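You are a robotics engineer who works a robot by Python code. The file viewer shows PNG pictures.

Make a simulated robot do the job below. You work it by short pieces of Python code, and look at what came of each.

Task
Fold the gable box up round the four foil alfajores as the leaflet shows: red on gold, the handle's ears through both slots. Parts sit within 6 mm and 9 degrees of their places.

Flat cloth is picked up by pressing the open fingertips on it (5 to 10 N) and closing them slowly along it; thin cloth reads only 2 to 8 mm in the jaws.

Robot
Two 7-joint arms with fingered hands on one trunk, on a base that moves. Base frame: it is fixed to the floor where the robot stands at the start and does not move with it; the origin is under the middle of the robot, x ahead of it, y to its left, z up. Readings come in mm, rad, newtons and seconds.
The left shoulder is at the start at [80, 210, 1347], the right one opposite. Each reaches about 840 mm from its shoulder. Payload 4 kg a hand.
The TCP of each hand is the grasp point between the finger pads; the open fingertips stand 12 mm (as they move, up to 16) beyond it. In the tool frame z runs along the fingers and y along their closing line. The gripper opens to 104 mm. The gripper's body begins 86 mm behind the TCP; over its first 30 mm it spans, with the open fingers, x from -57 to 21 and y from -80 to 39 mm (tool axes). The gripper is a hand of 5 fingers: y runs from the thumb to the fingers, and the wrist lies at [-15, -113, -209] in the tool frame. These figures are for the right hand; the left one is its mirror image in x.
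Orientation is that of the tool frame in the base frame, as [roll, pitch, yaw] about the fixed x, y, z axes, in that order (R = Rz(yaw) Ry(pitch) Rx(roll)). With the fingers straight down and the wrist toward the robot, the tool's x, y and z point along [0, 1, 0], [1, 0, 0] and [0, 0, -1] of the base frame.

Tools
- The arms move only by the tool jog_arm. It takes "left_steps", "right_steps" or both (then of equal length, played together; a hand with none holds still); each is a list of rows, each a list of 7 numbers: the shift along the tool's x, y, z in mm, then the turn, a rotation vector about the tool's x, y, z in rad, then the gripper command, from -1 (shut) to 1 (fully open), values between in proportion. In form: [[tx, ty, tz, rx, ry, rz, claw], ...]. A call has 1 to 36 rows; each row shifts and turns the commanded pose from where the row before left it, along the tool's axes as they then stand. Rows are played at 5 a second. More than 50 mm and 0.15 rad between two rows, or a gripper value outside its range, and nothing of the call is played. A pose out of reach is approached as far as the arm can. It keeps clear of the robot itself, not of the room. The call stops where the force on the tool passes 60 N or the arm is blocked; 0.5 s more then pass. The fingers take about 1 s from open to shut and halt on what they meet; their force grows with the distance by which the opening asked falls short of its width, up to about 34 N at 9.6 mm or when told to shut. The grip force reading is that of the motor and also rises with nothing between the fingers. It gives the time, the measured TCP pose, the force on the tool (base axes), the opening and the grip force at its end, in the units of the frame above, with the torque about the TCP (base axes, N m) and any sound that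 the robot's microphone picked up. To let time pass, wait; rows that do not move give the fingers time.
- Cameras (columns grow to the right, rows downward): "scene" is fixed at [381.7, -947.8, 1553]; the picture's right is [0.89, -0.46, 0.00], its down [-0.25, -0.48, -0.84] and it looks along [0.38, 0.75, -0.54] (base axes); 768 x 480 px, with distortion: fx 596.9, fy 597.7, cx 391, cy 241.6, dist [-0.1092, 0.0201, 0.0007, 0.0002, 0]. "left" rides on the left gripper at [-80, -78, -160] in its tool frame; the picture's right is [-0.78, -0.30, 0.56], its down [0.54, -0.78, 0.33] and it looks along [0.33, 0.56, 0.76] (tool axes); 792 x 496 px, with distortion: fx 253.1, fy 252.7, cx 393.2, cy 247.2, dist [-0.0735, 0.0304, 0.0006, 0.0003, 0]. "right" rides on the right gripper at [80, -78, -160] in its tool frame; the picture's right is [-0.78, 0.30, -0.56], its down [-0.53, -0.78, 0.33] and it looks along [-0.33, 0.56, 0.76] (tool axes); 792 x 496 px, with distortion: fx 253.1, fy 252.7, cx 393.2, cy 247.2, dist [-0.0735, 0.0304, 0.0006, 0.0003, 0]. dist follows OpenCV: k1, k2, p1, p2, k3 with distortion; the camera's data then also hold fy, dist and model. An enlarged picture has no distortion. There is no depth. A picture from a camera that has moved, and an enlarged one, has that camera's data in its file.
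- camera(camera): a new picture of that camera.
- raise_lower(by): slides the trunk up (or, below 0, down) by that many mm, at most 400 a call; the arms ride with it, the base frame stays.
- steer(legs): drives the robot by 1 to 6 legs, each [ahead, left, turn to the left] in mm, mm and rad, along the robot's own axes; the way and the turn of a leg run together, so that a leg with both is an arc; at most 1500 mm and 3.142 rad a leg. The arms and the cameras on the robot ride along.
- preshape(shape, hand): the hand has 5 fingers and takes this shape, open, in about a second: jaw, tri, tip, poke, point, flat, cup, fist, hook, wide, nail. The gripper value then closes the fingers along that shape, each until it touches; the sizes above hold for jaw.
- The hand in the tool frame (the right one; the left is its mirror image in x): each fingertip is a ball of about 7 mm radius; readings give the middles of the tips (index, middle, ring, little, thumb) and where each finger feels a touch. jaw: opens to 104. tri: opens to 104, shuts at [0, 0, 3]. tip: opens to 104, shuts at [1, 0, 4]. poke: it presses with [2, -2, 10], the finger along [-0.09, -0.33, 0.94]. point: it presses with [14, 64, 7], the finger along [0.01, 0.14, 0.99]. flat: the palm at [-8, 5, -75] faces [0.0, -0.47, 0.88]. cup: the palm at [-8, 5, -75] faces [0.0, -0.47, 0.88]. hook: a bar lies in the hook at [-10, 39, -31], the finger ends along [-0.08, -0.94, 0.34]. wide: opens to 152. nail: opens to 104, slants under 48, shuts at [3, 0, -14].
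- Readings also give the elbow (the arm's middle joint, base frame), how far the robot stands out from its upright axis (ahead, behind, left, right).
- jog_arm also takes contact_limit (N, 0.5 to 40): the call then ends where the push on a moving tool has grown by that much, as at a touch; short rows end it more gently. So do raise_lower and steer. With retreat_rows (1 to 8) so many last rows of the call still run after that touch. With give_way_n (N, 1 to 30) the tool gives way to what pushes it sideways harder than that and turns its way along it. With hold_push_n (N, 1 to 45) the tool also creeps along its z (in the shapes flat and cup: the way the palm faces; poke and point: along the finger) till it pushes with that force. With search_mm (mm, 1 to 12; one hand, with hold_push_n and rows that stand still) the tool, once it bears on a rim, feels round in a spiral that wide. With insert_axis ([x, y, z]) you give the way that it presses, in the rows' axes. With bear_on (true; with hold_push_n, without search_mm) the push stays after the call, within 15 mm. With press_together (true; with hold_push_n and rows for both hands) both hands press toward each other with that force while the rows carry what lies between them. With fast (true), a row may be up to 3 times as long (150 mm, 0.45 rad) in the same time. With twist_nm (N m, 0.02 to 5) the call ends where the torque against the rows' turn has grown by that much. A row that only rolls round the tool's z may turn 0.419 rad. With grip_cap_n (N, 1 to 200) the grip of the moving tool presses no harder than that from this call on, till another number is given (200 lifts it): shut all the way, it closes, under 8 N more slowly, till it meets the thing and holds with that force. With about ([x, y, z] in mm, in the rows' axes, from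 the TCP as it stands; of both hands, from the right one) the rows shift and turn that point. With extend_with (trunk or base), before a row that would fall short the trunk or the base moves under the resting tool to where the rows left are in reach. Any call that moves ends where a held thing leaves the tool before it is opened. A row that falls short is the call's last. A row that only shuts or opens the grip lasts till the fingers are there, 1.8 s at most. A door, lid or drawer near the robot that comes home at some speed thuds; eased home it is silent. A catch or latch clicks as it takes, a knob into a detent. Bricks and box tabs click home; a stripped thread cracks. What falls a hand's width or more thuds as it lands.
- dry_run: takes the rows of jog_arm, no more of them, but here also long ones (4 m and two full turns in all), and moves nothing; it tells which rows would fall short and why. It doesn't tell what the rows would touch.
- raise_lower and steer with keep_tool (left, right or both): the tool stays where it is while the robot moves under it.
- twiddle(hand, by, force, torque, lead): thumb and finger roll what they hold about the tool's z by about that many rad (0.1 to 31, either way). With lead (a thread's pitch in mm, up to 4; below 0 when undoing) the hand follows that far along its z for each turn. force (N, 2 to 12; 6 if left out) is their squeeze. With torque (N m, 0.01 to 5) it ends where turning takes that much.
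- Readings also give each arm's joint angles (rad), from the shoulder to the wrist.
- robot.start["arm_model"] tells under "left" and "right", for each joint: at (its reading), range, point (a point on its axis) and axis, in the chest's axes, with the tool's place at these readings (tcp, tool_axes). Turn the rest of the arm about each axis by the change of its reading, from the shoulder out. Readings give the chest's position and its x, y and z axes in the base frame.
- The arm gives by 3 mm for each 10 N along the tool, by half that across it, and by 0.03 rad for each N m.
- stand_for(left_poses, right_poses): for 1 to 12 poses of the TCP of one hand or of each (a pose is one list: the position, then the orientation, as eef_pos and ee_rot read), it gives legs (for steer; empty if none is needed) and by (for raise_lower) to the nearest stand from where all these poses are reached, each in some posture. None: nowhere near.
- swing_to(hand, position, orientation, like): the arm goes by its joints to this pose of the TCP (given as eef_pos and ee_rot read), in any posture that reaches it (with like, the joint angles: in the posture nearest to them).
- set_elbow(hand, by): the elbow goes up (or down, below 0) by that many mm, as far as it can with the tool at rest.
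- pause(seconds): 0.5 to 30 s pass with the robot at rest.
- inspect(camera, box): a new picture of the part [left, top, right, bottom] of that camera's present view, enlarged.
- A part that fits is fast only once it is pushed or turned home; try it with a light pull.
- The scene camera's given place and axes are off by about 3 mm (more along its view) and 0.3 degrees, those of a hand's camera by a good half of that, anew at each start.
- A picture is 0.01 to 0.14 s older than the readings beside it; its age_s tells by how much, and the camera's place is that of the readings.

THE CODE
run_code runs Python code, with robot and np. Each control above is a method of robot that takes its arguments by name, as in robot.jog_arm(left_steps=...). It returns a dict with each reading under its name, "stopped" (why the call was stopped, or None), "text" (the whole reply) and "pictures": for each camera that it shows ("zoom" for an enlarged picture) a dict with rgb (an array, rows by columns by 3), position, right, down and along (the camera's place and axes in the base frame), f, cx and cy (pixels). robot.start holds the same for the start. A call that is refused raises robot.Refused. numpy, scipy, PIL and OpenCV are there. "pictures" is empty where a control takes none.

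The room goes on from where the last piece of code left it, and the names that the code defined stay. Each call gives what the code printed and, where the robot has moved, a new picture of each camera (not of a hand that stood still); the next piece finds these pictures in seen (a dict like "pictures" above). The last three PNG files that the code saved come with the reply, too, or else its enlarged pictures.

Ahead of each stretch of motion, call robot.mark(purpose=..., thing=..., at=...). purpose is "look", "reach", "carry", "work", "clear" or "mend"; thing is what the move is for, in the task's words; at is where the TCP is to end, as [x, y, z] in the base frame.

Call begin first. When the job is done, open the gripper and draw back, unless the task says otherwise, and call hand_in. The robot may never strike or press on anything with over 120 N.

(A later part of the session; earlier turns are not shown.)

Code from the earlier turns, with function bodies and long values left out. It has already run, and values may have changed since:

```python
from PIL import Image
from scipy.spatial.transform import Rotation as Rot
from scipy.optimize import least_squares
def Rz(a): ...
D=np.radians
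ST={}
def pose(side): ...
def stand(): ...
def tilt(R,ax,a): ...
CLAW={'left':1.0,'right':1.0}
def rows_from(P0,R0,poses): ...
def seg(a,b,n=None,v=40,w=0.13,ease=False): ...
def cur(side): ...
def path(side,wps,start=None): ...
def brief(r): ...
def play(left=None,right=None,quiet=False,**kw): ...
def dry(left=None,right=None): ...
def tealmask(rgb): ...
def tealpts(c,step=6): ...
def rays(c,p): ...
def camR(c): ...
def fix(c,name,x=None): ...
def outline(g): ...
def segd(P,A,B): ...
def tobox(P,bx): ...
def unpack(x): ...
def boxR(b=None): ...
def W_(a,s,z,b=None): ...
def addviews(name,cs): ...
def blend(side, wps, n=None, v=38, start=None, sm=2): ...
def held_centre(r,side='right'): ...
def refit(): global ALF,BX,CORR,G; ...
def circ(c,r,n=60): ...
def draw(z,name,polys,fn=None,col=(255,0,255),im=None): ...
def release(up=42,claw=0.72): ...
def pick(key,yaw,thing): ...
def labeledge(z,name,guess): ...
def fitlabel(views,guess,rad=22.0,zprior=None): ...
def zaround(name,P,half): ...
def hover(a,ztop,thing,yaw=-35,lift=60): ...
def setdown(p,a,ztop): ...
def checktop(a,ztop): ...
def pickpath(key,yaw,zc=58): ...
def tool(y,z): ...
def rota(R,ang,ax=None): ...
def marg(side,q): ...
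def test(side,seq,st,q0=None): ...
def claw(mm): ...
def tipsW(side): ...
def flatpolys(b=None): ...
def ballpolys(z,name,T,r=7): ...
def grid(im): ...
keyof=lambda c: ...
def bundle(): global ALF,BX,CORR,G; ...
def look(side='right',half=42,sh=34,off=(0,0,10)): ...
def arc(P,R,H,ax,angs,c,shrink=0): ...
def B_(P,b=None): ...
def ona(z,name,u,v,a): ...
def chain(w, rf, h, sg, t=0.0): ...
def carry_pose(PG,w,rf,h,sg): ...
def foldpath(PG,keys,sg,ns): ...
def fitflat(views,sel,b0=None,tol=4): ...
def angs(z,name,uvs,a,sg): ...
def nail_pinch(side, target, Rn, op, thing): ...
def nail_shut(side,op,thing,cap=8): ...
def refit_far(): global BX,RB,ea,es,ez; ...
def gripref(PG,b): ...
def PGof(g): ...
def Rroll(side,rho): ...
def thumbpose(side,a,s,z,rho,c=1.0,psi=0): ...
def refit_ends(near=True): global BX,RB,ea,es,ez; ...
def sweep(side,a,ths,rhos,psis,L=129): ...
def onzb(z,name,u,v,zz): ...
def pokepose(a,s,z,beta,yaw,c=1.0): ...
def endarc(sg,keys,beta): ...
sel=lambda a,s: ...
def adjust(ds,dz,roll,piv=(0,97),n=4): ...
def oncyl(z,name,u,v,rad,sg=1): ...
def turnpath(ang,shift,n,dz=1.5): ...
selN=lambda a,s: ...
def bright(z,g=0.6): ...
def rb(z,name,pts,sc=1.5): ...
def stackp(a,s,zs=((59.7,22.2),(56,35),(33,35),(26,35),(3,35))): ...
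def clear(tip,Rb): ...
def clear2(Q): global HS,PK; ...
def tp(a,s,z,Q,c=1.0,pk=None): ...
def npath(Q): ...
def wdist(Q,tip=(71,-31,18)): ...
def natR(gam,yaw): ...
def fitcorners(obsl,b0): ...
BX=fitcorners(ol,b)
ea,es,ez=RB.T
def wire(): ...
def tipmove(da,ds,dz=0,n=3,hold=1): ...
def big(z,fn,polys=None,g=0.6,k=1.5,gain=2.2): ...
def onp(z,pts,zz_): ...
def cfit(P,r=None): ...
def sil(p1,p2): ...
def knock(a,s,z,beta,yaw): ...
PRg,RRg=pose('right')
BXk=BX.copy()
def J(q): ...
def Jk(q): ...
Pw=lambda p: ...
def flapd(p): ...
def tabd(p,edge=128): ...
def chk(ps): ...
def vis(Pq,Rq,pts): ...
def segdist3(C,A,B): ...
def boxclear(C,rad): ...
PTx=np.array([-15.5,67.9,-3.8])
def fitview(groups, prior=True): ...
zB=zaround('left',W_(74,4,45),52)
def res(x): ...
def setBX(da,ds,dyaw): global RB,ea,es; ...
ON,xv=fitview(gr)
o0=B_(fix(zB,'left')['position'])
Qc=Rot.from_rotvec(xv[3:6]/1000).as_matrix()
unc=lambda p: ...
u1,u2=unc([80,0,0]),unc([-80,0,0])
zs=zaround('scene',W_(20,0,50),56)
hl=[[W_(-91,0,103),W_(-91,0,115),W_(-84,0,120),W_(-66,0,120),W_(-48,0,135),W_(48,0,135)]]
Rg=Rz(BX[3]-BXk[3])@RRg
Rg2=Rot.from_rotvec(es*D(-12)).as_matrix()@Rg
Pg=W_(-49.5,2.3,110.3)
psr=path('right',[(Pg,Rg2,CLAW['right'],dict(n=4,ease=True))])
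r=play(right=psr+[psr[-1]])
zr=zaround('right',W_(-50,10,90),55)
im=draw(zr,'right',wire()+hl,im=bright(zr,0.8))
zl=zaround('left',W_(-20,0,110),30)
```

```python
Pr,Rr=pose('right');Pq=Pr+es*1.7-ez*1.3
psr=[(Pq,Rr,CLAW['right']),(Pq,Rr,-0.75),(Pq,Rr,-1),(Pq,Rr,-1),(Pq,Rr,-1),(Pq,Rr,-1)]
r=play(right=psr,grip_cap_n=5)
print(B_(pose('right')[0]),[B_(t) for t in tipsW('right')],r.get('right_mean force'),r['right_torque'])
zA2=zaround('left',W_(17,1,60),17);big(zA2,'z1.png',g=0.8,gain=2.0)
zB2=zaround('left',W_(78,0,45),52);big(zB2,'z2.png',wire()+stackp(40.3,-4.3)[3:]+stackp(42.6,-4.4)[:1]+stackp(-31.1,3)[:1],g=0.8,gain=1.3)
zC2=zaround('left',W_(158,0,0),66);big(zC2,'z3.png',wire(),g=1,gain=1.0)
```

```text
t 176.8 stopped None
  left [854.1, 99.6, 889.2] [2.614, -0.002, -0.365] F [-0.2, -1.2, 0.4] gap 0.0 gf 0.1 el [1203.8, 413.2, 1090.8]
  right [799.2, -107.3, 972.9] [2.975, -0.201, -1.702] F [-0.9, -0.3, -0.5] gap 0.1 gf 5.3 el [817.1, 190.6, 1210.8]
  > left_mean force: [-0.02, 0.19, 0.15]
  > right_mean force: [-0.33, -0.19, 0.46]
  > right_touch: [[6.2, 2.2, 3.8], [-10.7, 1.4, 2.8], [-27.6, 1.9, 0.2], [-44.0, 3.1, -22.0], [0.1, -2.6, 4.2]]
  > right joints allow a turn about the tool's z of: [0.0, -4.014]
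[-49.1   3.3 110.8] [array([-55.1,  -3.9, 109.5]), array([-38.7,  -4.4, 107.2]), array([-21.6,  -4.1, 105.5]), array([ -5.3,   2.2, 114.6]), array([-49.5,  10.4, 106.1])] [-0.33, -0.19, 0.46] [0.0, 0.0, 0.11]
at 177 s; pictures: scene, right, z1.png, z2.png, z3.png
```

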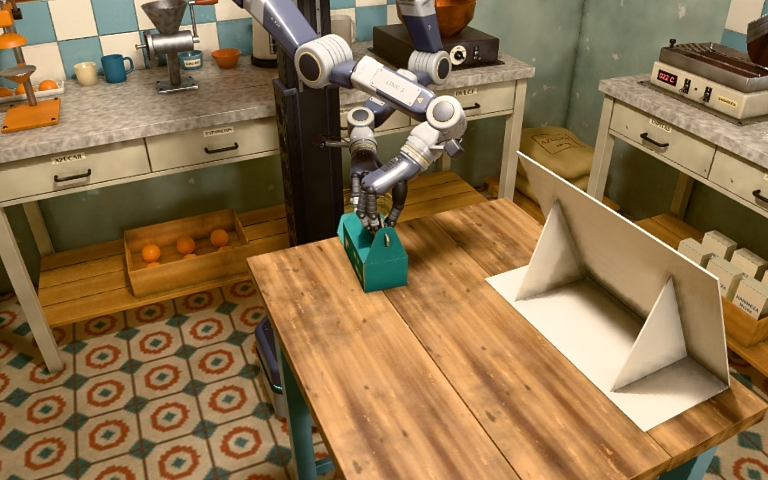

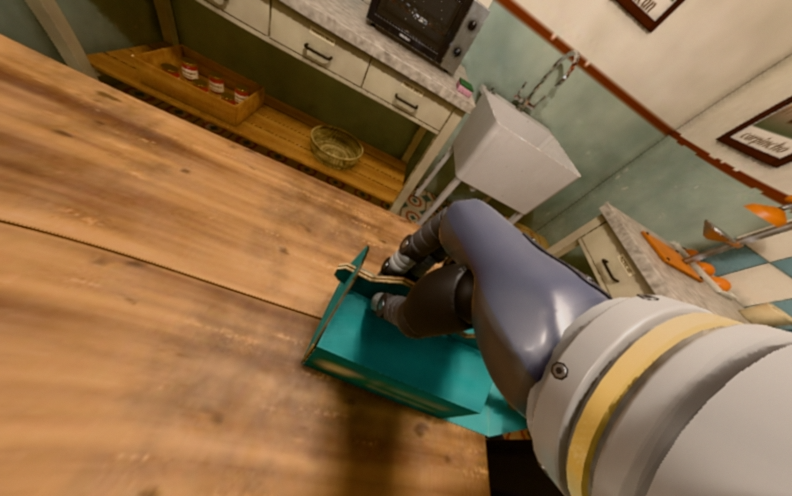

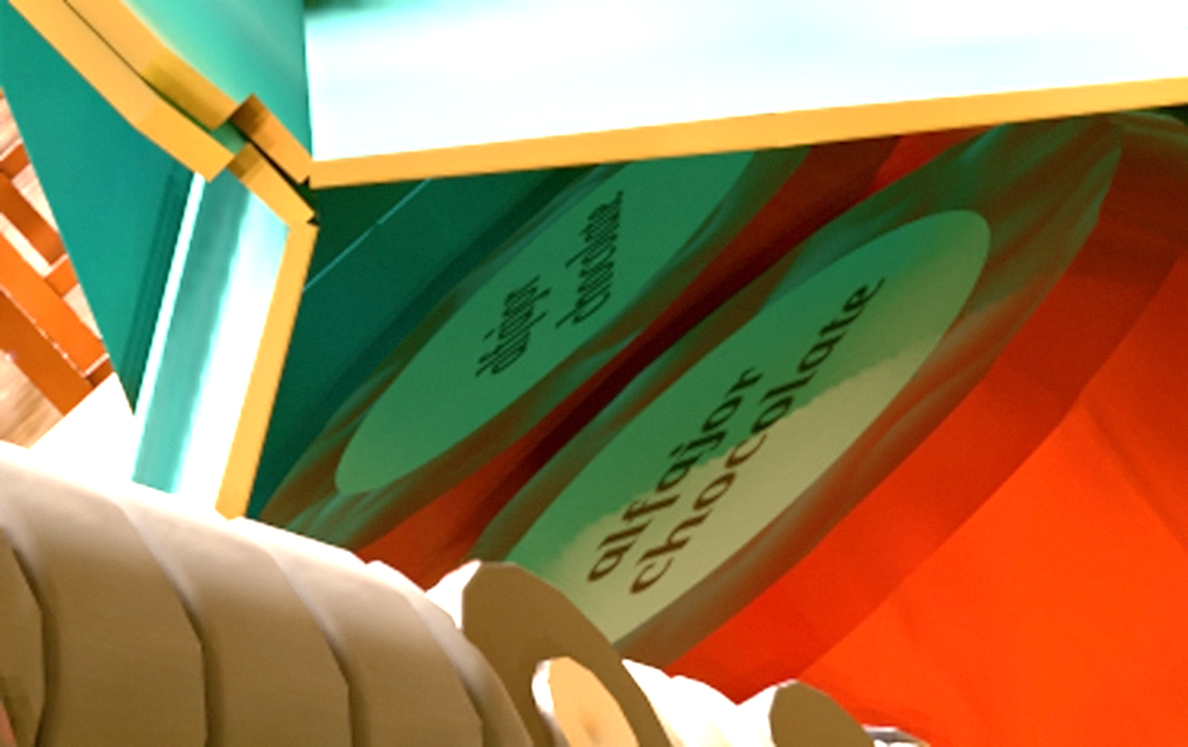

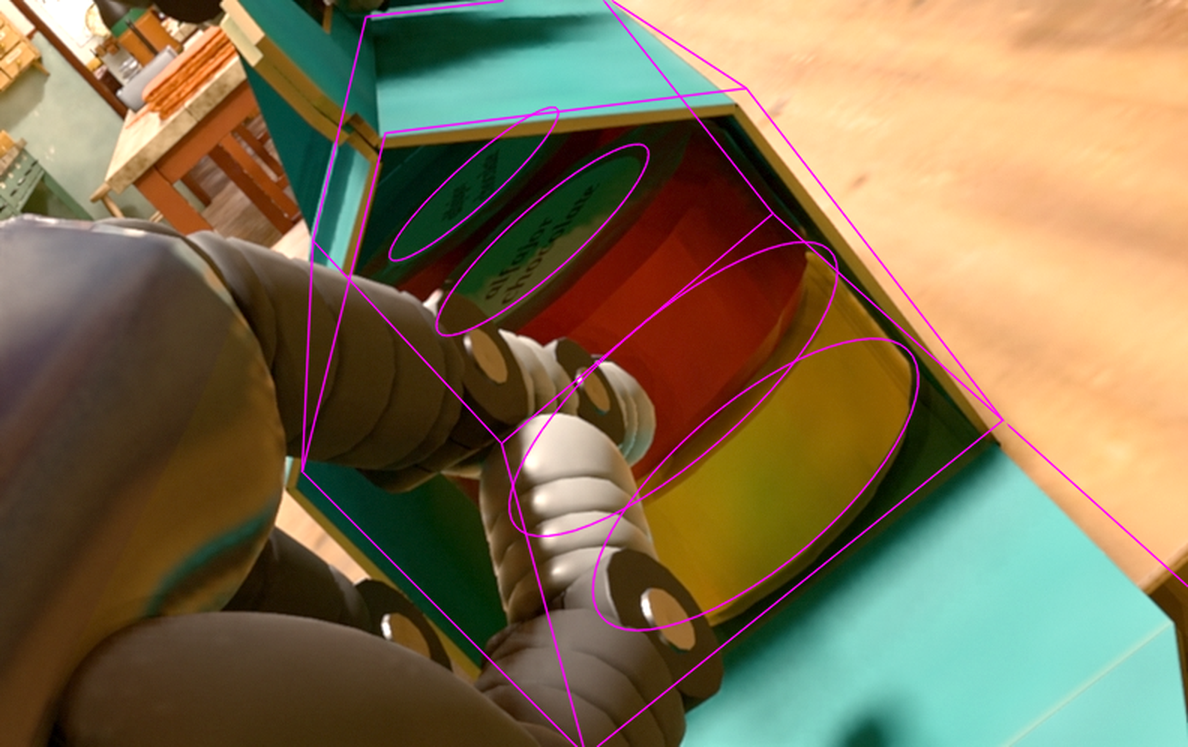

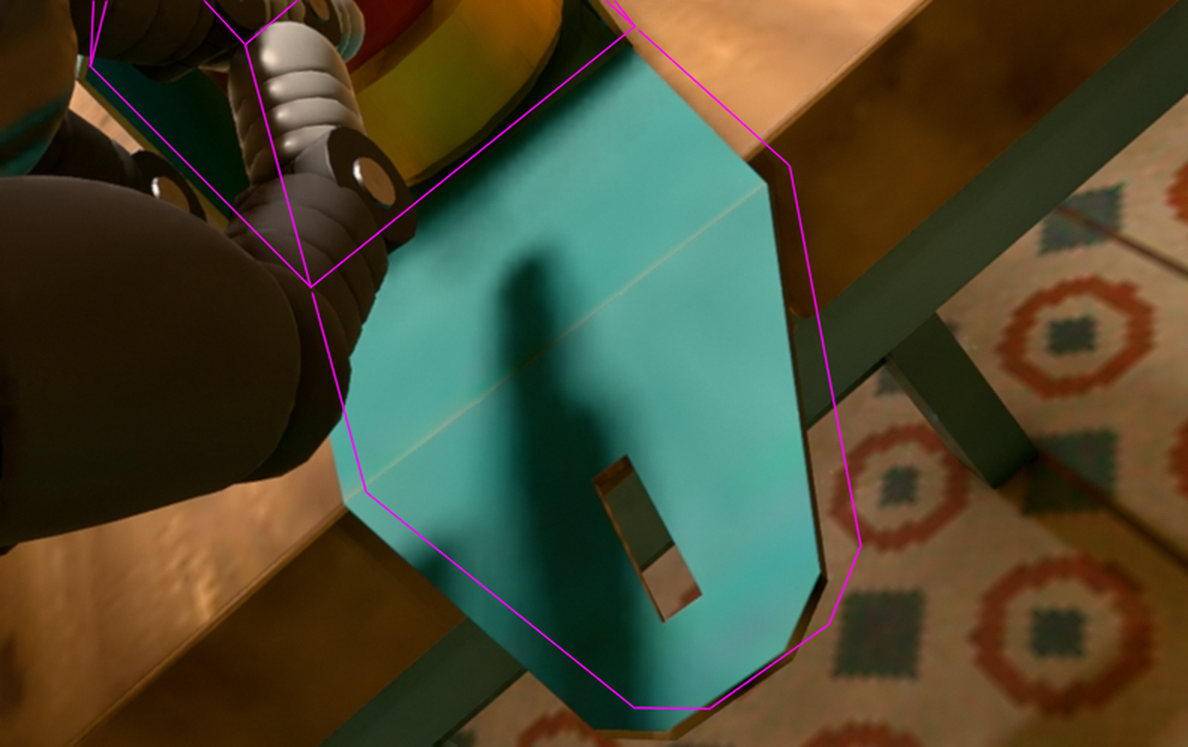

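```python
FLM=[(145.92,-41.7),(145.92,41.7),(210.97,-15.83),(216.78,-8.03),(216.78,8.03),(210.97,15.83),(175.97,-3.07),(175.97,3.07),(203.96,-3.07),(203.96,3.07),(80,-41.7)]
def refit(gr,zref_):
    global ON,xv,unc
    for it in range(3):
        ON,xv=fitview(gr)
        o0=B_(fix(zref_,'left')['position']);Qc=Rot.from_rotvec(xv[3:6]/1000).as_matrix();x_=xv.copy()
        unc=lambda p,o0=o0,Qc=Qc,x_=x_:o0+Qc.T@(np.array(p,float)-o0-x_[:3])
        if it<2:
            u1,u2=unc([80,0,0]),unc([-80,0,0]);setBX((u1[0]+u2[0])/2,(u1[1]+u2[1])/2,np.arctan2(u1[1]-u2[1],160))
    print(BX[:3],np.degrees(BX[3]).round(2),'unc',unc([72,-20,15]))
pc=[(766,184),(344,501),(821,574),(785,651),(667,732),(588,729),(626,455),(592,480),(701,593),(663,622),(631,43)]
gr=[(zC2,p,(a,s,0),'flap') for p,(a,s) in zip(pc,FLM)]
gr+=[(zB2,(996,440),(80,-41.7,0),''),(zB2,(735,108),(77.7,-41.7,64.85),'lean'),(zB2,(290,487),(77.7,41.7,64.85),'lean'),(zA2,(311,175),(77.7,-1.0,93.3),'apex'),(zA2,(301,222),(77.7,1.0,93.3),'apex')]
refit(gr,zB2)
lf=[(990,235),(982,272),(945,340),(880,418),(800,497),(720,565),(640,625),(615,641),(510,556),(545,515),(600,460),(680,385),(770,305),(860,245),(920,218),(965,210)]
lb=[(750,158),(720,205),(665,265),(600,330),(520,397),(440,455),(385,485),(350,493),(335,478),(355,437),(405,377),(460,313),(620,175)]
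print('front',cfit(ON(zA2,lf,59.7)),'back',cfit(ON(zA2,lb,59.7),22.0))
gbot=[(912,390),(908,425),(890,468),(858,508),(812,553),(762,593),(722,617)]
print('gold',cfit(ON(zB2,gbot,2.8),34.8))
P,R=pose('left');print(ST['left_fingertips'][0],B_(tipsW('left')[0]))
```

```text
x [ -1.3  -7.5   2.3  -1.8  -6.7 -20.    1.5   0.3  -0.1  -0.9] max err 0.73
x [-0.8  0.1  2.3 -1.5 -6.9 -0.5  1.5  0.3 -0.1 -0.9] max err 0.73
x [-0.9  0.2  2.3 -1.5 -6.9 -0.   1.5  0.3 -0.1 -0.9] max err 0.73
[804.6 -58.6 862.1] -10.03 unc [ 72.1 -20.   14.4]
front (array([44.6, -5.2, 21.3]), np.float64(1.1059899075568573)) back (array([-26. ,   2.7,  30. ]), np.float64(2.125332799656917))
gold (array([42.5, -4.6, 30. ]), np.float64(0.7464161169455252))
[-13.1, 59.5, 3.7] [114.6  -1.8  53.8]
at 177 s; pictures: none, as the robot has not moved
```

```python
def fitview(groups,x0=np.array([0,0,1.0,-4,0,0]),sig=np.array([3,3,0.15,0.7,0.7,8])):
    dat=[(rb(z,'left',[p]),np.array(m,float),k) for z,p,m,k in groups];x0=FV['x0'];sig=FV['sig']
    def T(x,o,d):
        Q=Rot.from_rotvec(x[3:6]/1000).as_matrix();return o+x[:3],d@Q.T
    def f(x):
        e=[]
        for (o,d),m,k in dat:
            o2,d2=T(x,o,d);d2=d2[0]/np.linalg.norm(d2[0]);m=m.copy()
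            if k=='flap': m[2]+=x[6]*(m[0]-80)/100
            if k=='lean': m[1]+=x[7]
            if k=='apex': m[1]+=x[8];m[2]+=x[9]
            v=m-o2;e+=list((v-d2*(v@d2))/0.3)
        return np.r_[e,(x[:6]-x0)/sig,x[6]/3,x[7]/2,x[8]/2,x[9]/1.0]
    s=least_squares(f,np.zeros(10));print('x',s.x.round(2),'errs',(np.linalg.norm(s.fun[:-10].reshape(-1,3),axis=1)*0.3).round(1))
    return lambda z,pts,zz_:(lambda o,d:o+d*((zz_-o[2])/d[:,2])[:,None])(*T(s.x,*rb(z,'left',pts))),s.x
FV=dict(x0=np.array([0,0,1.0,-4,0,0]),sig=np.array([3,3,0.15,0.7,0.7,8]))
refit(gr,zB2)
print('front',cfit(ON(zA2,lf,59.7)),'back',cfit(ON(zA2,lb,59.7)))
print('gold',cfit(ON(zB2,gbot,2.8),34.8))
print(ON(zB2,[(735,108),(290,487)],64.85),ON(zB2,[(996,440)],0))
```

```text
x [ 0.2  0.4  0.9 -3.9 -0.3 -0.1  0.7  0.5  0.2 -0.8] errs [0.5 0.3 0.2 0.2 0.3 0.5 0.4 0.2 0.3 0.3 0.2 0.3 0.2 0.3 0.7 0.8]
x [-0.   0.5  0.9 -3.9 -0.3 -0.   0.7  0.5  0.2 -0.8] errs [0.5 0.3 0.2 0.2 0.3 0.5 0.4 0.2 0.3 0.3 0.2 0.3 0.2 0.3 0.7 0.8]
x [-0.   0.5  0.9 -3.9 -0.3 -0.   0.7  0.5  0.2 -0.8] errs [0.5 0.3 0.2 0.2 0.3 0.5 0.4 0.2 0.3 0.3 0.2 0.3 0.2 0.3 0.7 0.8]
[804.6 -58.9 862.1] -10.04 unc [ 72.  -20.1  14.2]
front (array([43.5, -4.8, 21.8]), np.float64(0.9308158303357246)) back (array([-29.2,   3.8,  21.5]), np.float64(1.0757323990645773))
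gold (array([42.4, -4.4, 30. ]), np.float64(0.7145468012156755))
[[ 77.5 -41.4  64.8]
 [ 78.6  42.1  64.8]] [[ 79.4 -41.8  -0. ]]
at 177 s; pictures: none, as the robot has not moved
```

```python
import math
def sim(pathp,f0,b0,c=25.,muf=1.0,mu=0.35,v=25.,ext=(-1.95,-2.43)):
    m=0.12e-3;g=9810.;I=m*35*35/2;Fm=mu*m*g;dt=2e-4;K=8.;Cd=0.01
    X=[[f0[0],f0[1],0,0,0],[b0[0],b0[1],0,0,0]];sp=[0.,0.];e=0.;touched=False
    pts=np.array(pathp,float);L=np.r_[0,np.cumsum(np.linalg.norm(np.diff(pts,axis=0),axis=1))];n=int(L[-1]/v/dt)+400
    tt=np.arange(n)*dt*v;px=np.interp(tt,L,pts[:,0]);py=np.interp(tt,L,pts[:,1]);ox,oy=px[0],py[0]
    for i in range(n):
        if touched: e=min(1,e+dt/0.12)
        fx=px[i]+e*ext[0];fy=py[i]+e*ext[1];vx=(fx-ox)/dt;vy=(fy-oy)/dt;ox,oy=fx,fy
        A,B=X;F=[[0,0,0],[0,0,0]]
        dx=A[0]-fx;dy=A[1]-fy;d=math.hypot(dx,dy)
        if d<42:
            touched=True;nx,ny=dx/d,dy/d;tx,ty=-ny,nx;N=max(0,K*(42-d)+Cd*((vx-A[2])*nx+(vy-A[3])*ny))
            vt=(vx-A[2])*tx+(vy-A[3])*ty+A[4]*35;sp[0]=max(-muf*N,min(muf*N,sp[0]+K*vt*dt));T=sp[0]
            F[0][0]+=N*nx+T*tx;F[0][1]+=N*ny+T*ty;F[0][2]-=T*35
        else: sp[0]=0
        dx=B[0]-A[0];dy=B[1]-A[1];d=math.hypot(dx,dy)
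        if d<70:
            nx,ny=dx/d,dy/d;tx,ty=-ny,nx;N=max(0,K*(70-d)+Cd*((A[2]-B[2])*nx+(A[3]-B[3])*ny))
            vt=(A[2]-B[2])*tx+(A[3]-B[3])*ty+(A[4]+B[4])*35;sp[1]=max(-mu*N,min(mu*N,sp[1]+K*vt*dt));T=sp[1]
            F[1][0]+=N*nx+T*tx;F[1][1]+=N*ny+T*ty;F[1][2]-=T*35;F[0][0]-=N*nx+T*tx;F[0][1]-=N*ny+T*ty;F[0][2]-=T*35
        else: sp[1]=0
        for Y,f in zip(X,F):
            s=math.sqrt(Y[2]**2+Y[3]**2+(c*Y[4])**2)+0.05;k=Fm/s
            Y[2]=(Y[2]+dt*f[0]/m)/(1+dt*k/m);Y[3]=(Y[3]+dt*f[1]/m)/(1+dt*k/m);Y[4]=(Y[4]+dt*f[2]/I)/(1+dt*k*c*c/I)
            Y[0]+=Y[2]*dt;Y[1]+=Y[3]*dt
    return np.round([X[0][0],X[0][1],X[1][0],X[1][1]],1)
paths={'A':[(78,-28),(72,-16),(76.5,-8)],'B':[(75,-33),(73.5,-20),(77.8,-2)],'C':[(79,-26),(75.5,-12)],'D':[(82,-19),(77.3,-3)],'E':[(77,-31),(75.5,-22),(76,-12),(77.8,0)],'F':[(80,-24),(76.8,-7)],'G':[(84,-14),(77.8,3)]}
for k,p in paths.items():
    print(k,[list(map(float,sim(p,(40.8,-4.5),(-31,3.6),c,muf))) for c,muf in((21,0.8),(21,1.5),(31,0.8),(31,1.5))])
```

```text
A [[33.4, 2.0, -36.6, 4.8], [33.4, 2.0, -36.6, 4.8], [33.2, 1.7, -36.7, 5.3], [33.2, 1.7, -36.7, 5.3]]
B [[36.2, 9.3, -33.6, 4.1], [36.2, 9.3, -33.6, 4.1], [36.2, 9.3, -33.6, 4.5], [36.2, 9.4, -33.6, 4.5]]
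C [[34.7, 1.5, -35.2, 4.2], [34.7, 1.5, -35.2, 4.2], [34.8, 1.6, -35.2, 4.6], [34.8, 1.6, -35.2, 4.6]]
D [[33.9, 1.1, -36.0, 3.8], [33.9, 1.1, -36.0, 3.8], [34.0, 1.6, -35.9, 4.2], [34.0, 1.7, -35.9, 4.2]]
E [[35.6, 9.4, -34.2, 4.0], [35.6, 9.4, -34.2, 4.0], [35.6, 9.6, -34.1, 4.4], [35.7, 9.7, -34.1, 4.4]]
F [[34.5, 2.2, -35.4, 3.9], [34.5, 2.2, -35.4, 3.9], [34.6, 2.6, -35.3, 4.4], [34.6, 2.6, -35.3, 4.4]]
G [[33.9, -0.2, -36.0, 3.5], [33.9, -0.2, -36.0, 3.5], [33.9, 0.7, -36.0, 3.8], [33.9, 0.7, -36.0, 3.8]]
at 177 s; pictures: none, as the robot has not moved
```

```python
paths={'G':[(84,-14),(77.8,3)],'H':[(87,-10),(77.6,7)],'I':[(87,-8),(82,0),(77.2,9)],'J':[(86,-14),(80.5,-4),(77.6,6)],'K':[(87,-6),(80,4),(76.6,12)]}
for k,p in paths.items():
    o=np.array([sim(p,(fa,-4.5),(ba,3.6),c,1.0,ext=ex) for fa,ba in((40,-30),(42.4,-30),(41,-32)) for c in(21,31) for ex in((-1.95,-2.43),)])
    ef=np.hypot(o[:,0]-38.25,o[:,1]);eb=np.hypot(o[:,2]+38.25,o[:,3])
    print(k,o.min(0),o.max(0),ef.max().round(1),eb.max().round(1),'no ext',sim(p,(41,-4.5),(-31,3.6),26,1.0,ext=(0,0)))
```

```text
G [ 33.9  -1.  -36.    3.4] [ 33.9   2.7 -35.9   3.9] 5.1 4.5 no ext [ 35.9   1.  -34.    3.4]
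H [ 33.9  -3.2 -36.    3.2] [ 34.4   0.  -35.3   3.6] 5.0 4.5 no ext [ 36.4  -1.  -33.4   3.3]
I [ 33.8  -3.  -36.1   3.1] [ 34.4   0.  -35.3   3.5] 4.9 4.4 no ext [ 36.4  -0.8 -33.5   3.3]
J [ 33.7  -0.5 -36.3   3.2] [ 33.9   2.7 -36.    3.8] 5.3 4.4 no ext [ 35.9   1.6 -34.1   3.3]
K [ 33.7  -2.4 -36.2   3. ] [ 34.4   0.5 -35.3   3.3] 4.6 4.3 no ext [ 36.4  -0.1 -33.5   3.2]
at 177 s; pictures: none, as the robot has not moved
```

```python
EX=(-2.7,-3.3)
paths={'K':[(88,-5),(81,5),(77.3,13)],'L':[(88,-7),(82,1),(79,8),(77,14)],'M':[(88,-6),(82,3),(79,10),(76.3,16)]}
for k,p in paths.items():
    o=np.array([sim(p,(fa,-4.5),(ba,3.6),c,1.0,ext=EX) for fa,ba in((40,-30),(42.4,-30),(41,-32)) for c in(21,31)])
    print(k,o.min(0),o.max(0),np.hypot(o[:,0]-38.25,o[:,1]).max().round(1),np.hypot(o[:,2]+38.25,o[:,3]).max().round(1))
PT0=np.array(ST['left_fingertips'][0]);Rl=pose('left')[1];print('ext',(Rl@(PTx-PT0))@boxR())
psl=blend('left',[tp(102,-9,24,Rl,1.0,PT0),tp(90,-8,13.5,Rl,1.0,PT0)],v=14,sm=1)
robot.mark(purpose='mend',thing='front gold alfajor (push both stacks to their places)',at=[float(x) for x in psl[-1][0]])
r=play(left=psl+[psl[-1]])
print(ST['left_fingertips'][0],B_(tipsW('left')[0]))
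zl=zaround('left',W_(70,-5,25),50);big(zl,'z1.png',wire()+stackp(40.8,-4.5)[3:]+ballpolys(zl,'left',tipsW('left')[:1]),g=0.8,gain=1.5)
```

```text
K [ 34.   -4.2 -35.9   3. ] [ 35.   -0.8 -34.6   3.4] 5.3 4.9
L [ 33.4  -2.3 -36.5   3. ] [ 34.4   1.2 -35.3   3.4] 5.0 4.4
M [ 33.3  -3.7 -36.6   2.8] [ 35.    1.  -34.6   3.2] 5.1 4.9
ext [-3.  -3.  10.7]
t 178.1 stopped None
  left [846.1, 77.1, 848.7] [2.614, -0.002, -0.363] F [0.9, -0.5, -0.1] gap 0.0 gf 0.0 el [1169.2, 408.1, 1083.6]
  right [799.2, -107.2, 972.9] [2.975, -0.201, -1.702] F [-0.1, 1.0, -0.7] gap 0.1 gf 4.8 el [818.4, 191.4, 1207.3]
  > right_touch: [[6.1, 0.8, 4.3], [-11.2, 0.7, 3.5], [-26.9, 1.4, -0.2], [-43.7, 3.7, -21.8], [-0.2, -3.0, 3.6]]
  > left joints allow a turn about the tool's z of: [0.349, -4.538]
[-13.1, 59.5, 3.7] [91.3 -5.7 13.3]
at 178 s; pictures: scene, left, z1.png
```

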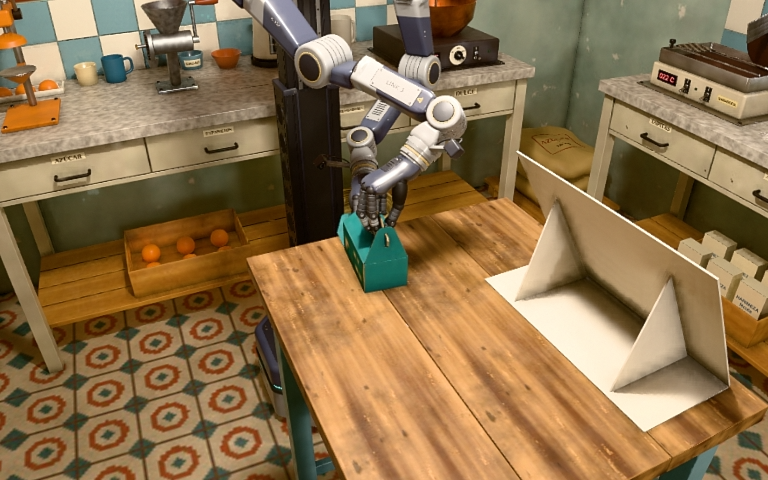

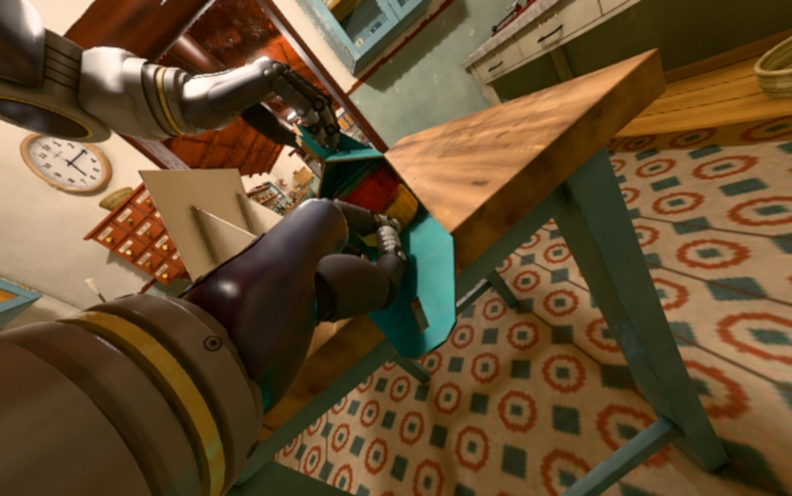

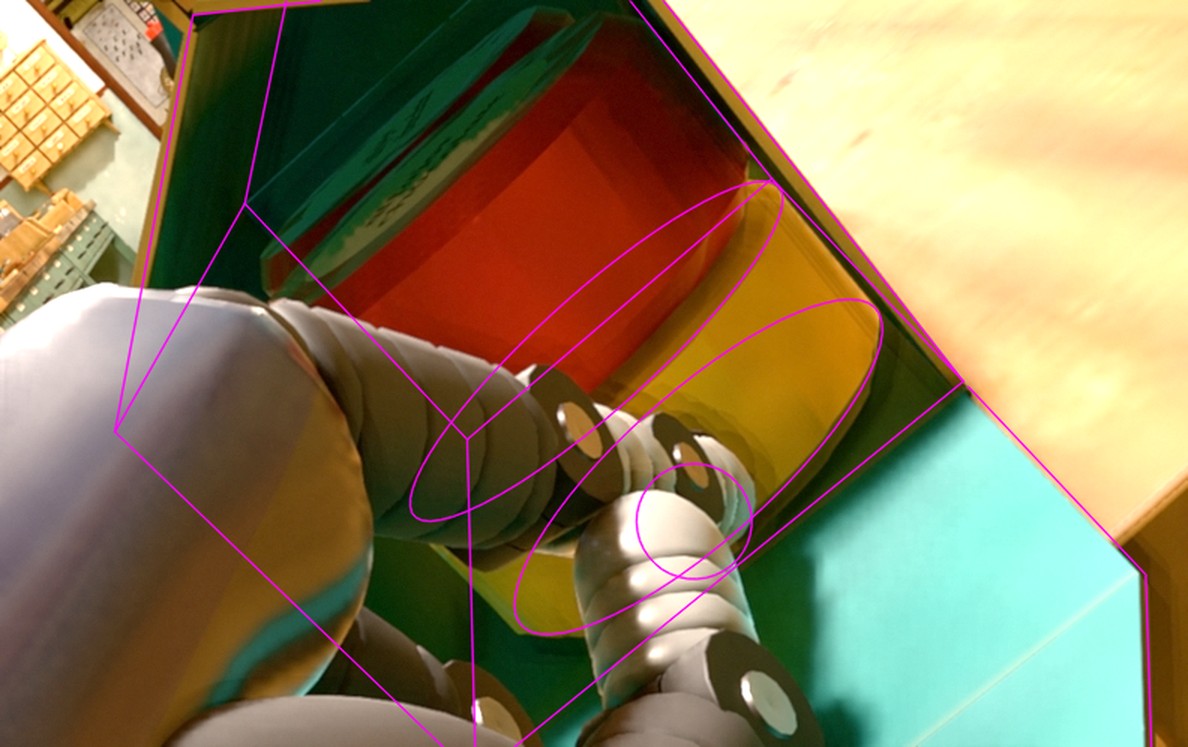

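```python
r=tipmove(-9.8,6.2,-0.5,n=4,hold=2)
zl=zaround('left',W_(70,-5,25),50);big(zl,'z1.png',wire()+stackp(40.8,-4.5)[3:]+ballpolys(zl,'left',tipsW('left')[:1]),g=0.8,gain=1.5)
```

```text
None tip [-14.3, 63.4, -2.8] [81.1 -2.  22.5] touch None [-0.19, 0.73, -0.27] [0.2, -0.3, 1.4]
at 180 s; pictures: scene, left, z1.png
```

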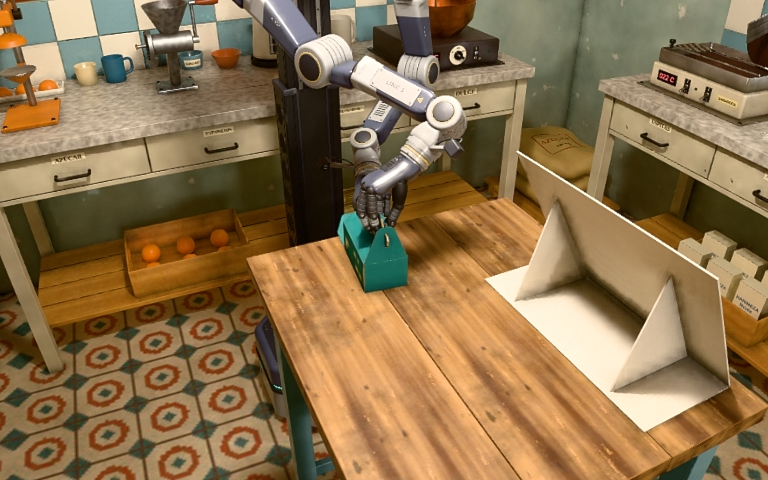

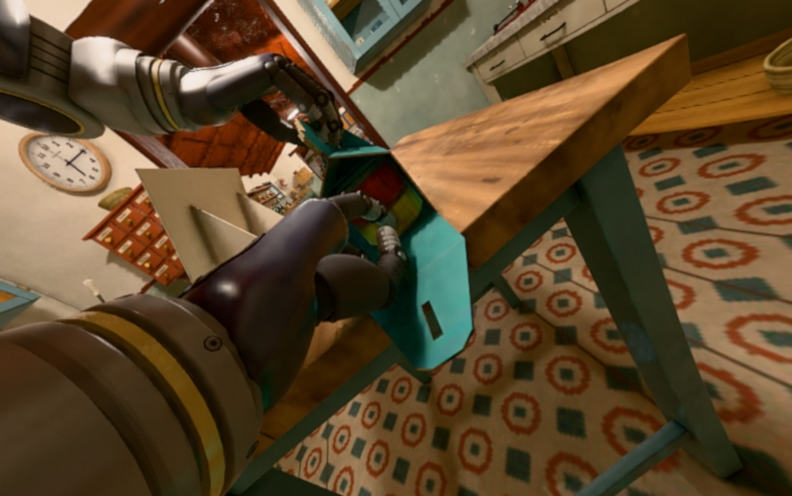

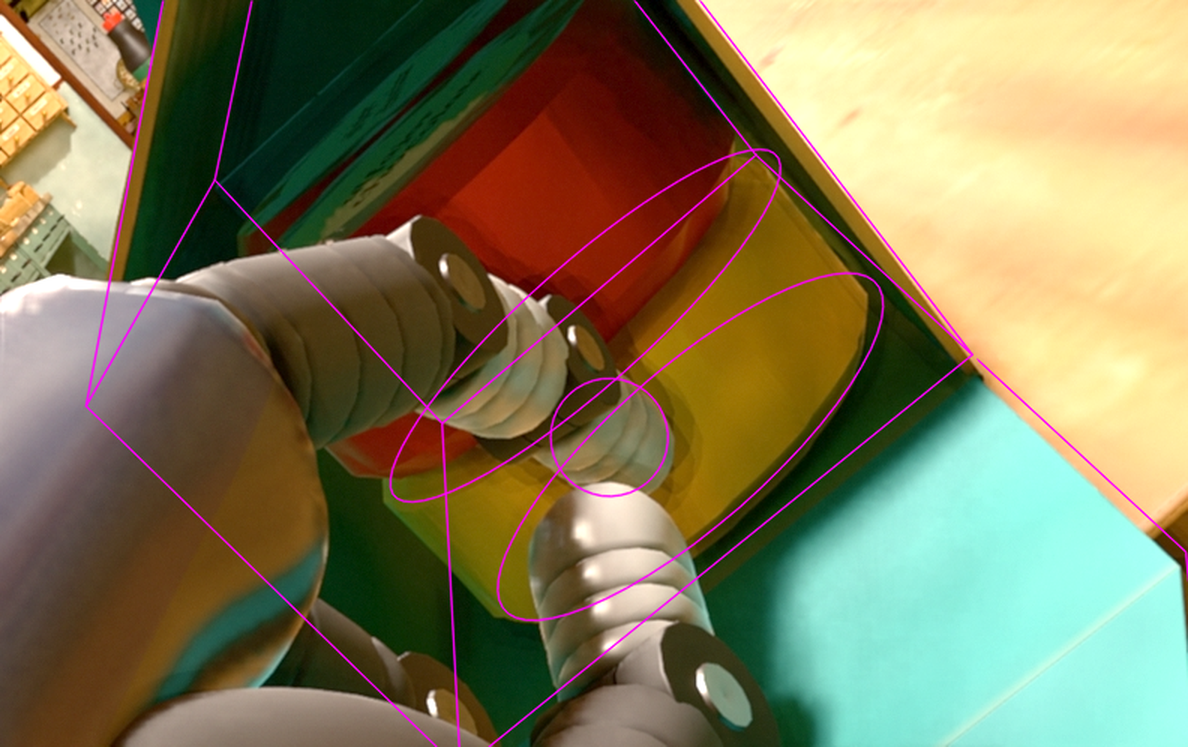

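```python
zB3=zaround('left',W_(78,0,45),56);big(zB3,'z1.png',g=0.8,gain=1.5)
zC3=zaround('left',W_(160,0,0),66);big(zC3,'z2.png',g=1,gain=1.0)
```

```text
at 180 s; pictures: z1.png, z2.png
```

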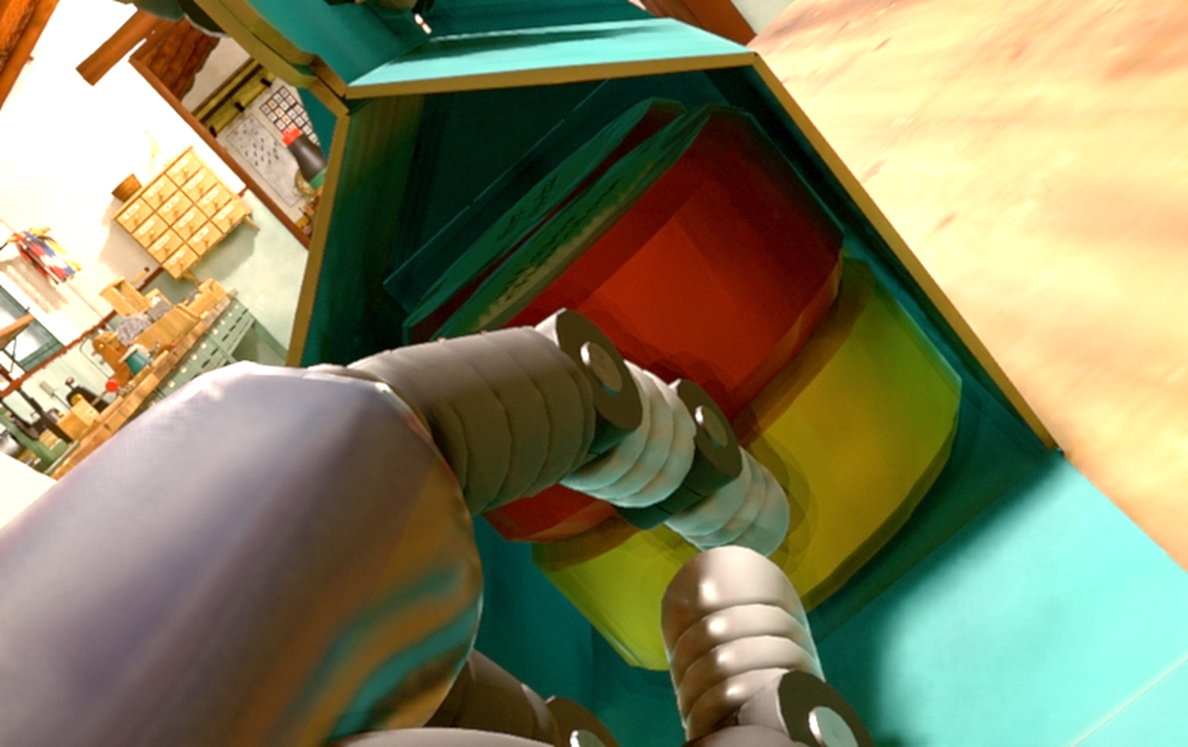

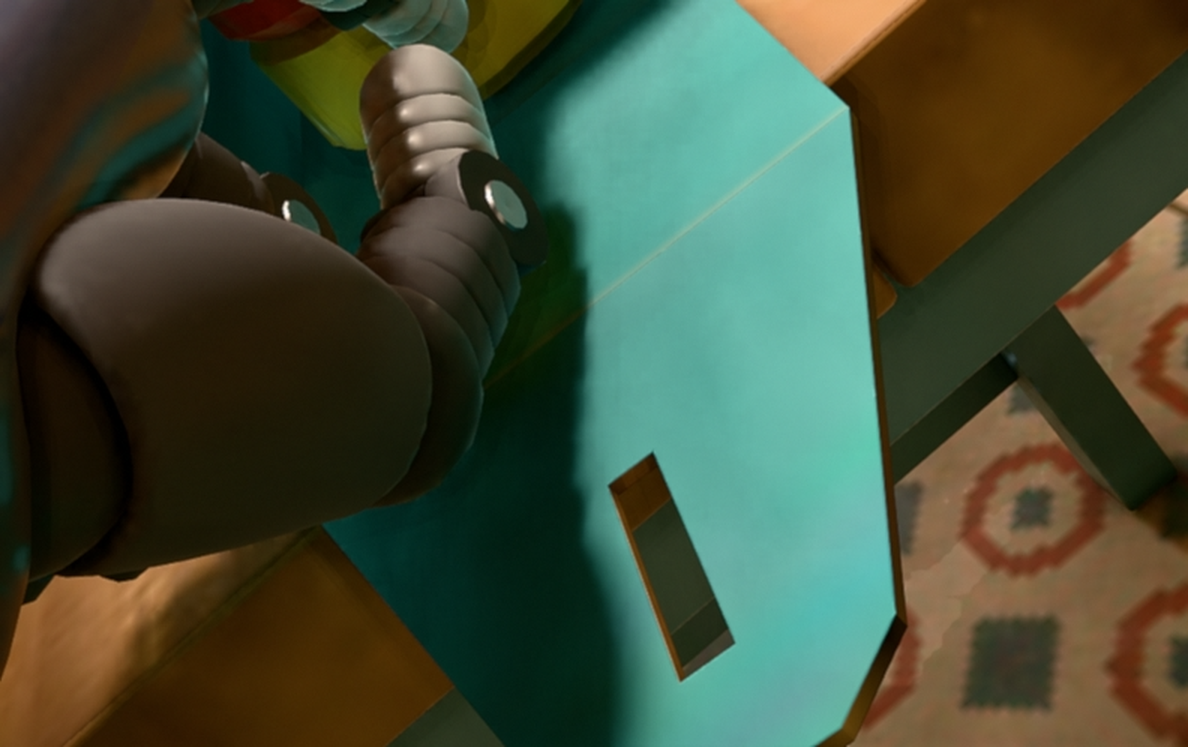

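```python
FV=dict(x0=np.array([0,0,1.0,-3,0,0]),sig=np.array([3,3,1.5,2,1.5,8]))
gr=[(zC3,p,(*FLM[i],0),'flap') for p,i in(((848,107),0),((896,613),2),((843,726),3),((654,452),6),((608,487),7),((735,643),8),((681,682),9))]
gr+=[(zB3,(1057,452),(80,-41.7,0),''),(zB3,(753,60),(77.7,-41.7,64.85),'lean'),(zB3,(347,91),(77.7,-1.0,93.3),'apex'),(zB3,(342,115),(77.7,1.0,93.3),'apex')]
refit(gr,zB3)
def silfit(z,p1,p2,a):
    o=ON(z,p1+p2,0);o2=ON(z,p1+p2,30);dd=(o-o2)[:,:2];dd/=np.linalg.norm(dd,axis=1)[:,None]
    f=lambda x:np.abs(dd[:,0]*(x[0]-o[:,1])-dd[:,1]*(a-o[:,0]))-x[1]
    s=least_squares(f,[0,35.]);return s.x
print('gold s,R',silfit(zB3,[(885,285),(945,358)],[(555,590),(610,645)],39))
g0=[(948,460),(905,527),(860,572),(812,607),(660,670)];g1=[(961,385),(957,420),(925,470),(880,530),(835,575),(800,600),(630,665)]
print('bottom z0',cfit(ON(zB3,g0,0),31.5),'rim',cfit(ON(zB3,g1,3.5),34.8))
print('tip',B_(tipsW('left')[0]))
```

```text
x [-0.7 -0.6  1.3 -2.4  0.1  3.7  0.7  0.1 -0.4 -0.6] errs [0.4 0.1 0.  0.2 0.2 0.2 0.2 0.1 0.  0.8 0.8]
x [-0.1  0.3  1.2 -2.4  0.1  0.5  0.7  0.1 -0.5 -0.6] errs [0.4 0.  0.  0.2 0.2 0.2 0.2 0.1 0.  0.8 0.8]
x [-0.   0.2  1.2 -2.4  0.1  0.1  0.8  0.  -0.5 -0.6] errs [0.4 0.  0.  0.2 0.2 0.2 0.2 0.1 0.  0.8 0.8]
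[806.7 -58.3 862.1] -9.8 unc [ 72.  -20.   13.8]
gold s,R [-4.2 35.1]
bottom z0 (array([37.2, -3.9, 30. ]), np.float64(1.3245772912949505)) rim (array([36.8, -3.8, 30. ]), np.float64(1.0311523437409278))
tip [80.2 -3.7 22.5]
at 180 s; pictures: none, as the robot has not moved
```

```python
paths={'a':[(79,-21),(78,-10),(79,2)],'b':[(77,-25),(77.5,-14)],'c':[(80,-20),(78.5,-4)],'d':[(82,-14),(79,-4),(78.7,8)],'e':[(81,-16),(79,-6),(79,4)],'f':[(80.2,-3.7),(79,3),(77.5,14)],'g':[(80.2,-3.7),(78,6),(75.5,18)],'h':[(78,-22),(78,-12)]}
for k,p in paths.items():
    print(k,[list(map(float,sim(p,(fa,-4.0),(fa-69.7,3.7),26,1.0,ext=ex))) for fa in(36,38) for ex in((-3.1,-1.8),(0,0))])
```

```text
a [[36.0, -4.0, -33.7, 3.7], [36.0, -4.0, -33.7, 3.7], [34.1, 3.6, -35.9, 4.3], [36.9, 2.7, -33.0, 3.7]]
b [[36.0, -4.0, -33.7, 3.7], [36.0, -4.0, -33.7, 3.7], [34.8, -1.9, -34.9, 4.4], [37.4, -1.6, -32.3, 3.8]]
c [[36.0, -4.0, -33.7, 3.7], [36.0, -4.0, -33.7, 3.7], [33.7, -0.8, -36.0, 4.1], [36.7, -0.3, -33.1, 3.7]]
d [[36.0, -4.0, -33.7, 3.7], [36.0, -4.0, -33.7, 3.7], [33.9, 1.0, -36.0, 4.0], [37.0, 2.1, -33.0, 3.6]]
e [[36.0, -4.0, -33.7, 3.7], [36.0, -4.0, -33.7, 3.7], [33.9, 1.6, -36.0, 4.0], [37.1, 2.4, -32.9, 3.6]]
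f [[36.0, -4.0, -33.7, 3.7], [36.0, -4.0, -33.7, 3.7], [33.6, 2.3, -36.3, 3.6], [37.0, 2.6, -33.0, 3.5]]
g [[36.0, -4.0, -33.7, 3.7], [36.0, -4.0, -33.7, 3.7], [32.2, 4.3, -37.8, 3.4], [35.5, 5.3, -34.4, 3.2]]
h [[36.0, -4.0, -33.7, 3.7], [36.0, -4.0, -33.7, 3.7], [34.6, -2.0, -35.0, 4.3], [37.3, -1.7, -32.4, 3.7]]
at 180 s; pictures: none, as the robot has not moved
```

```python
r=tipmove(-2.0,4.5,0,n=3,hold=1)
zB3=zaround('left',W_(78,0,45),56);big(zB3,'z1.png',g=0.8,gain=1.5)
big(zB3,'z2.png',wire()+stackp(37,-4)[3:]+ballpolys(zB3,'left',tipsW('left')[:1]),g=0.8,gain=1.5)
```

```text
None tip [-13.5, 61.4, 0.5] [77.3  3.1 17.3] touch None None [-0.1, -0.6, 0.2]
at 181 s; pictures: scene, left, z1.png, z2.png
```

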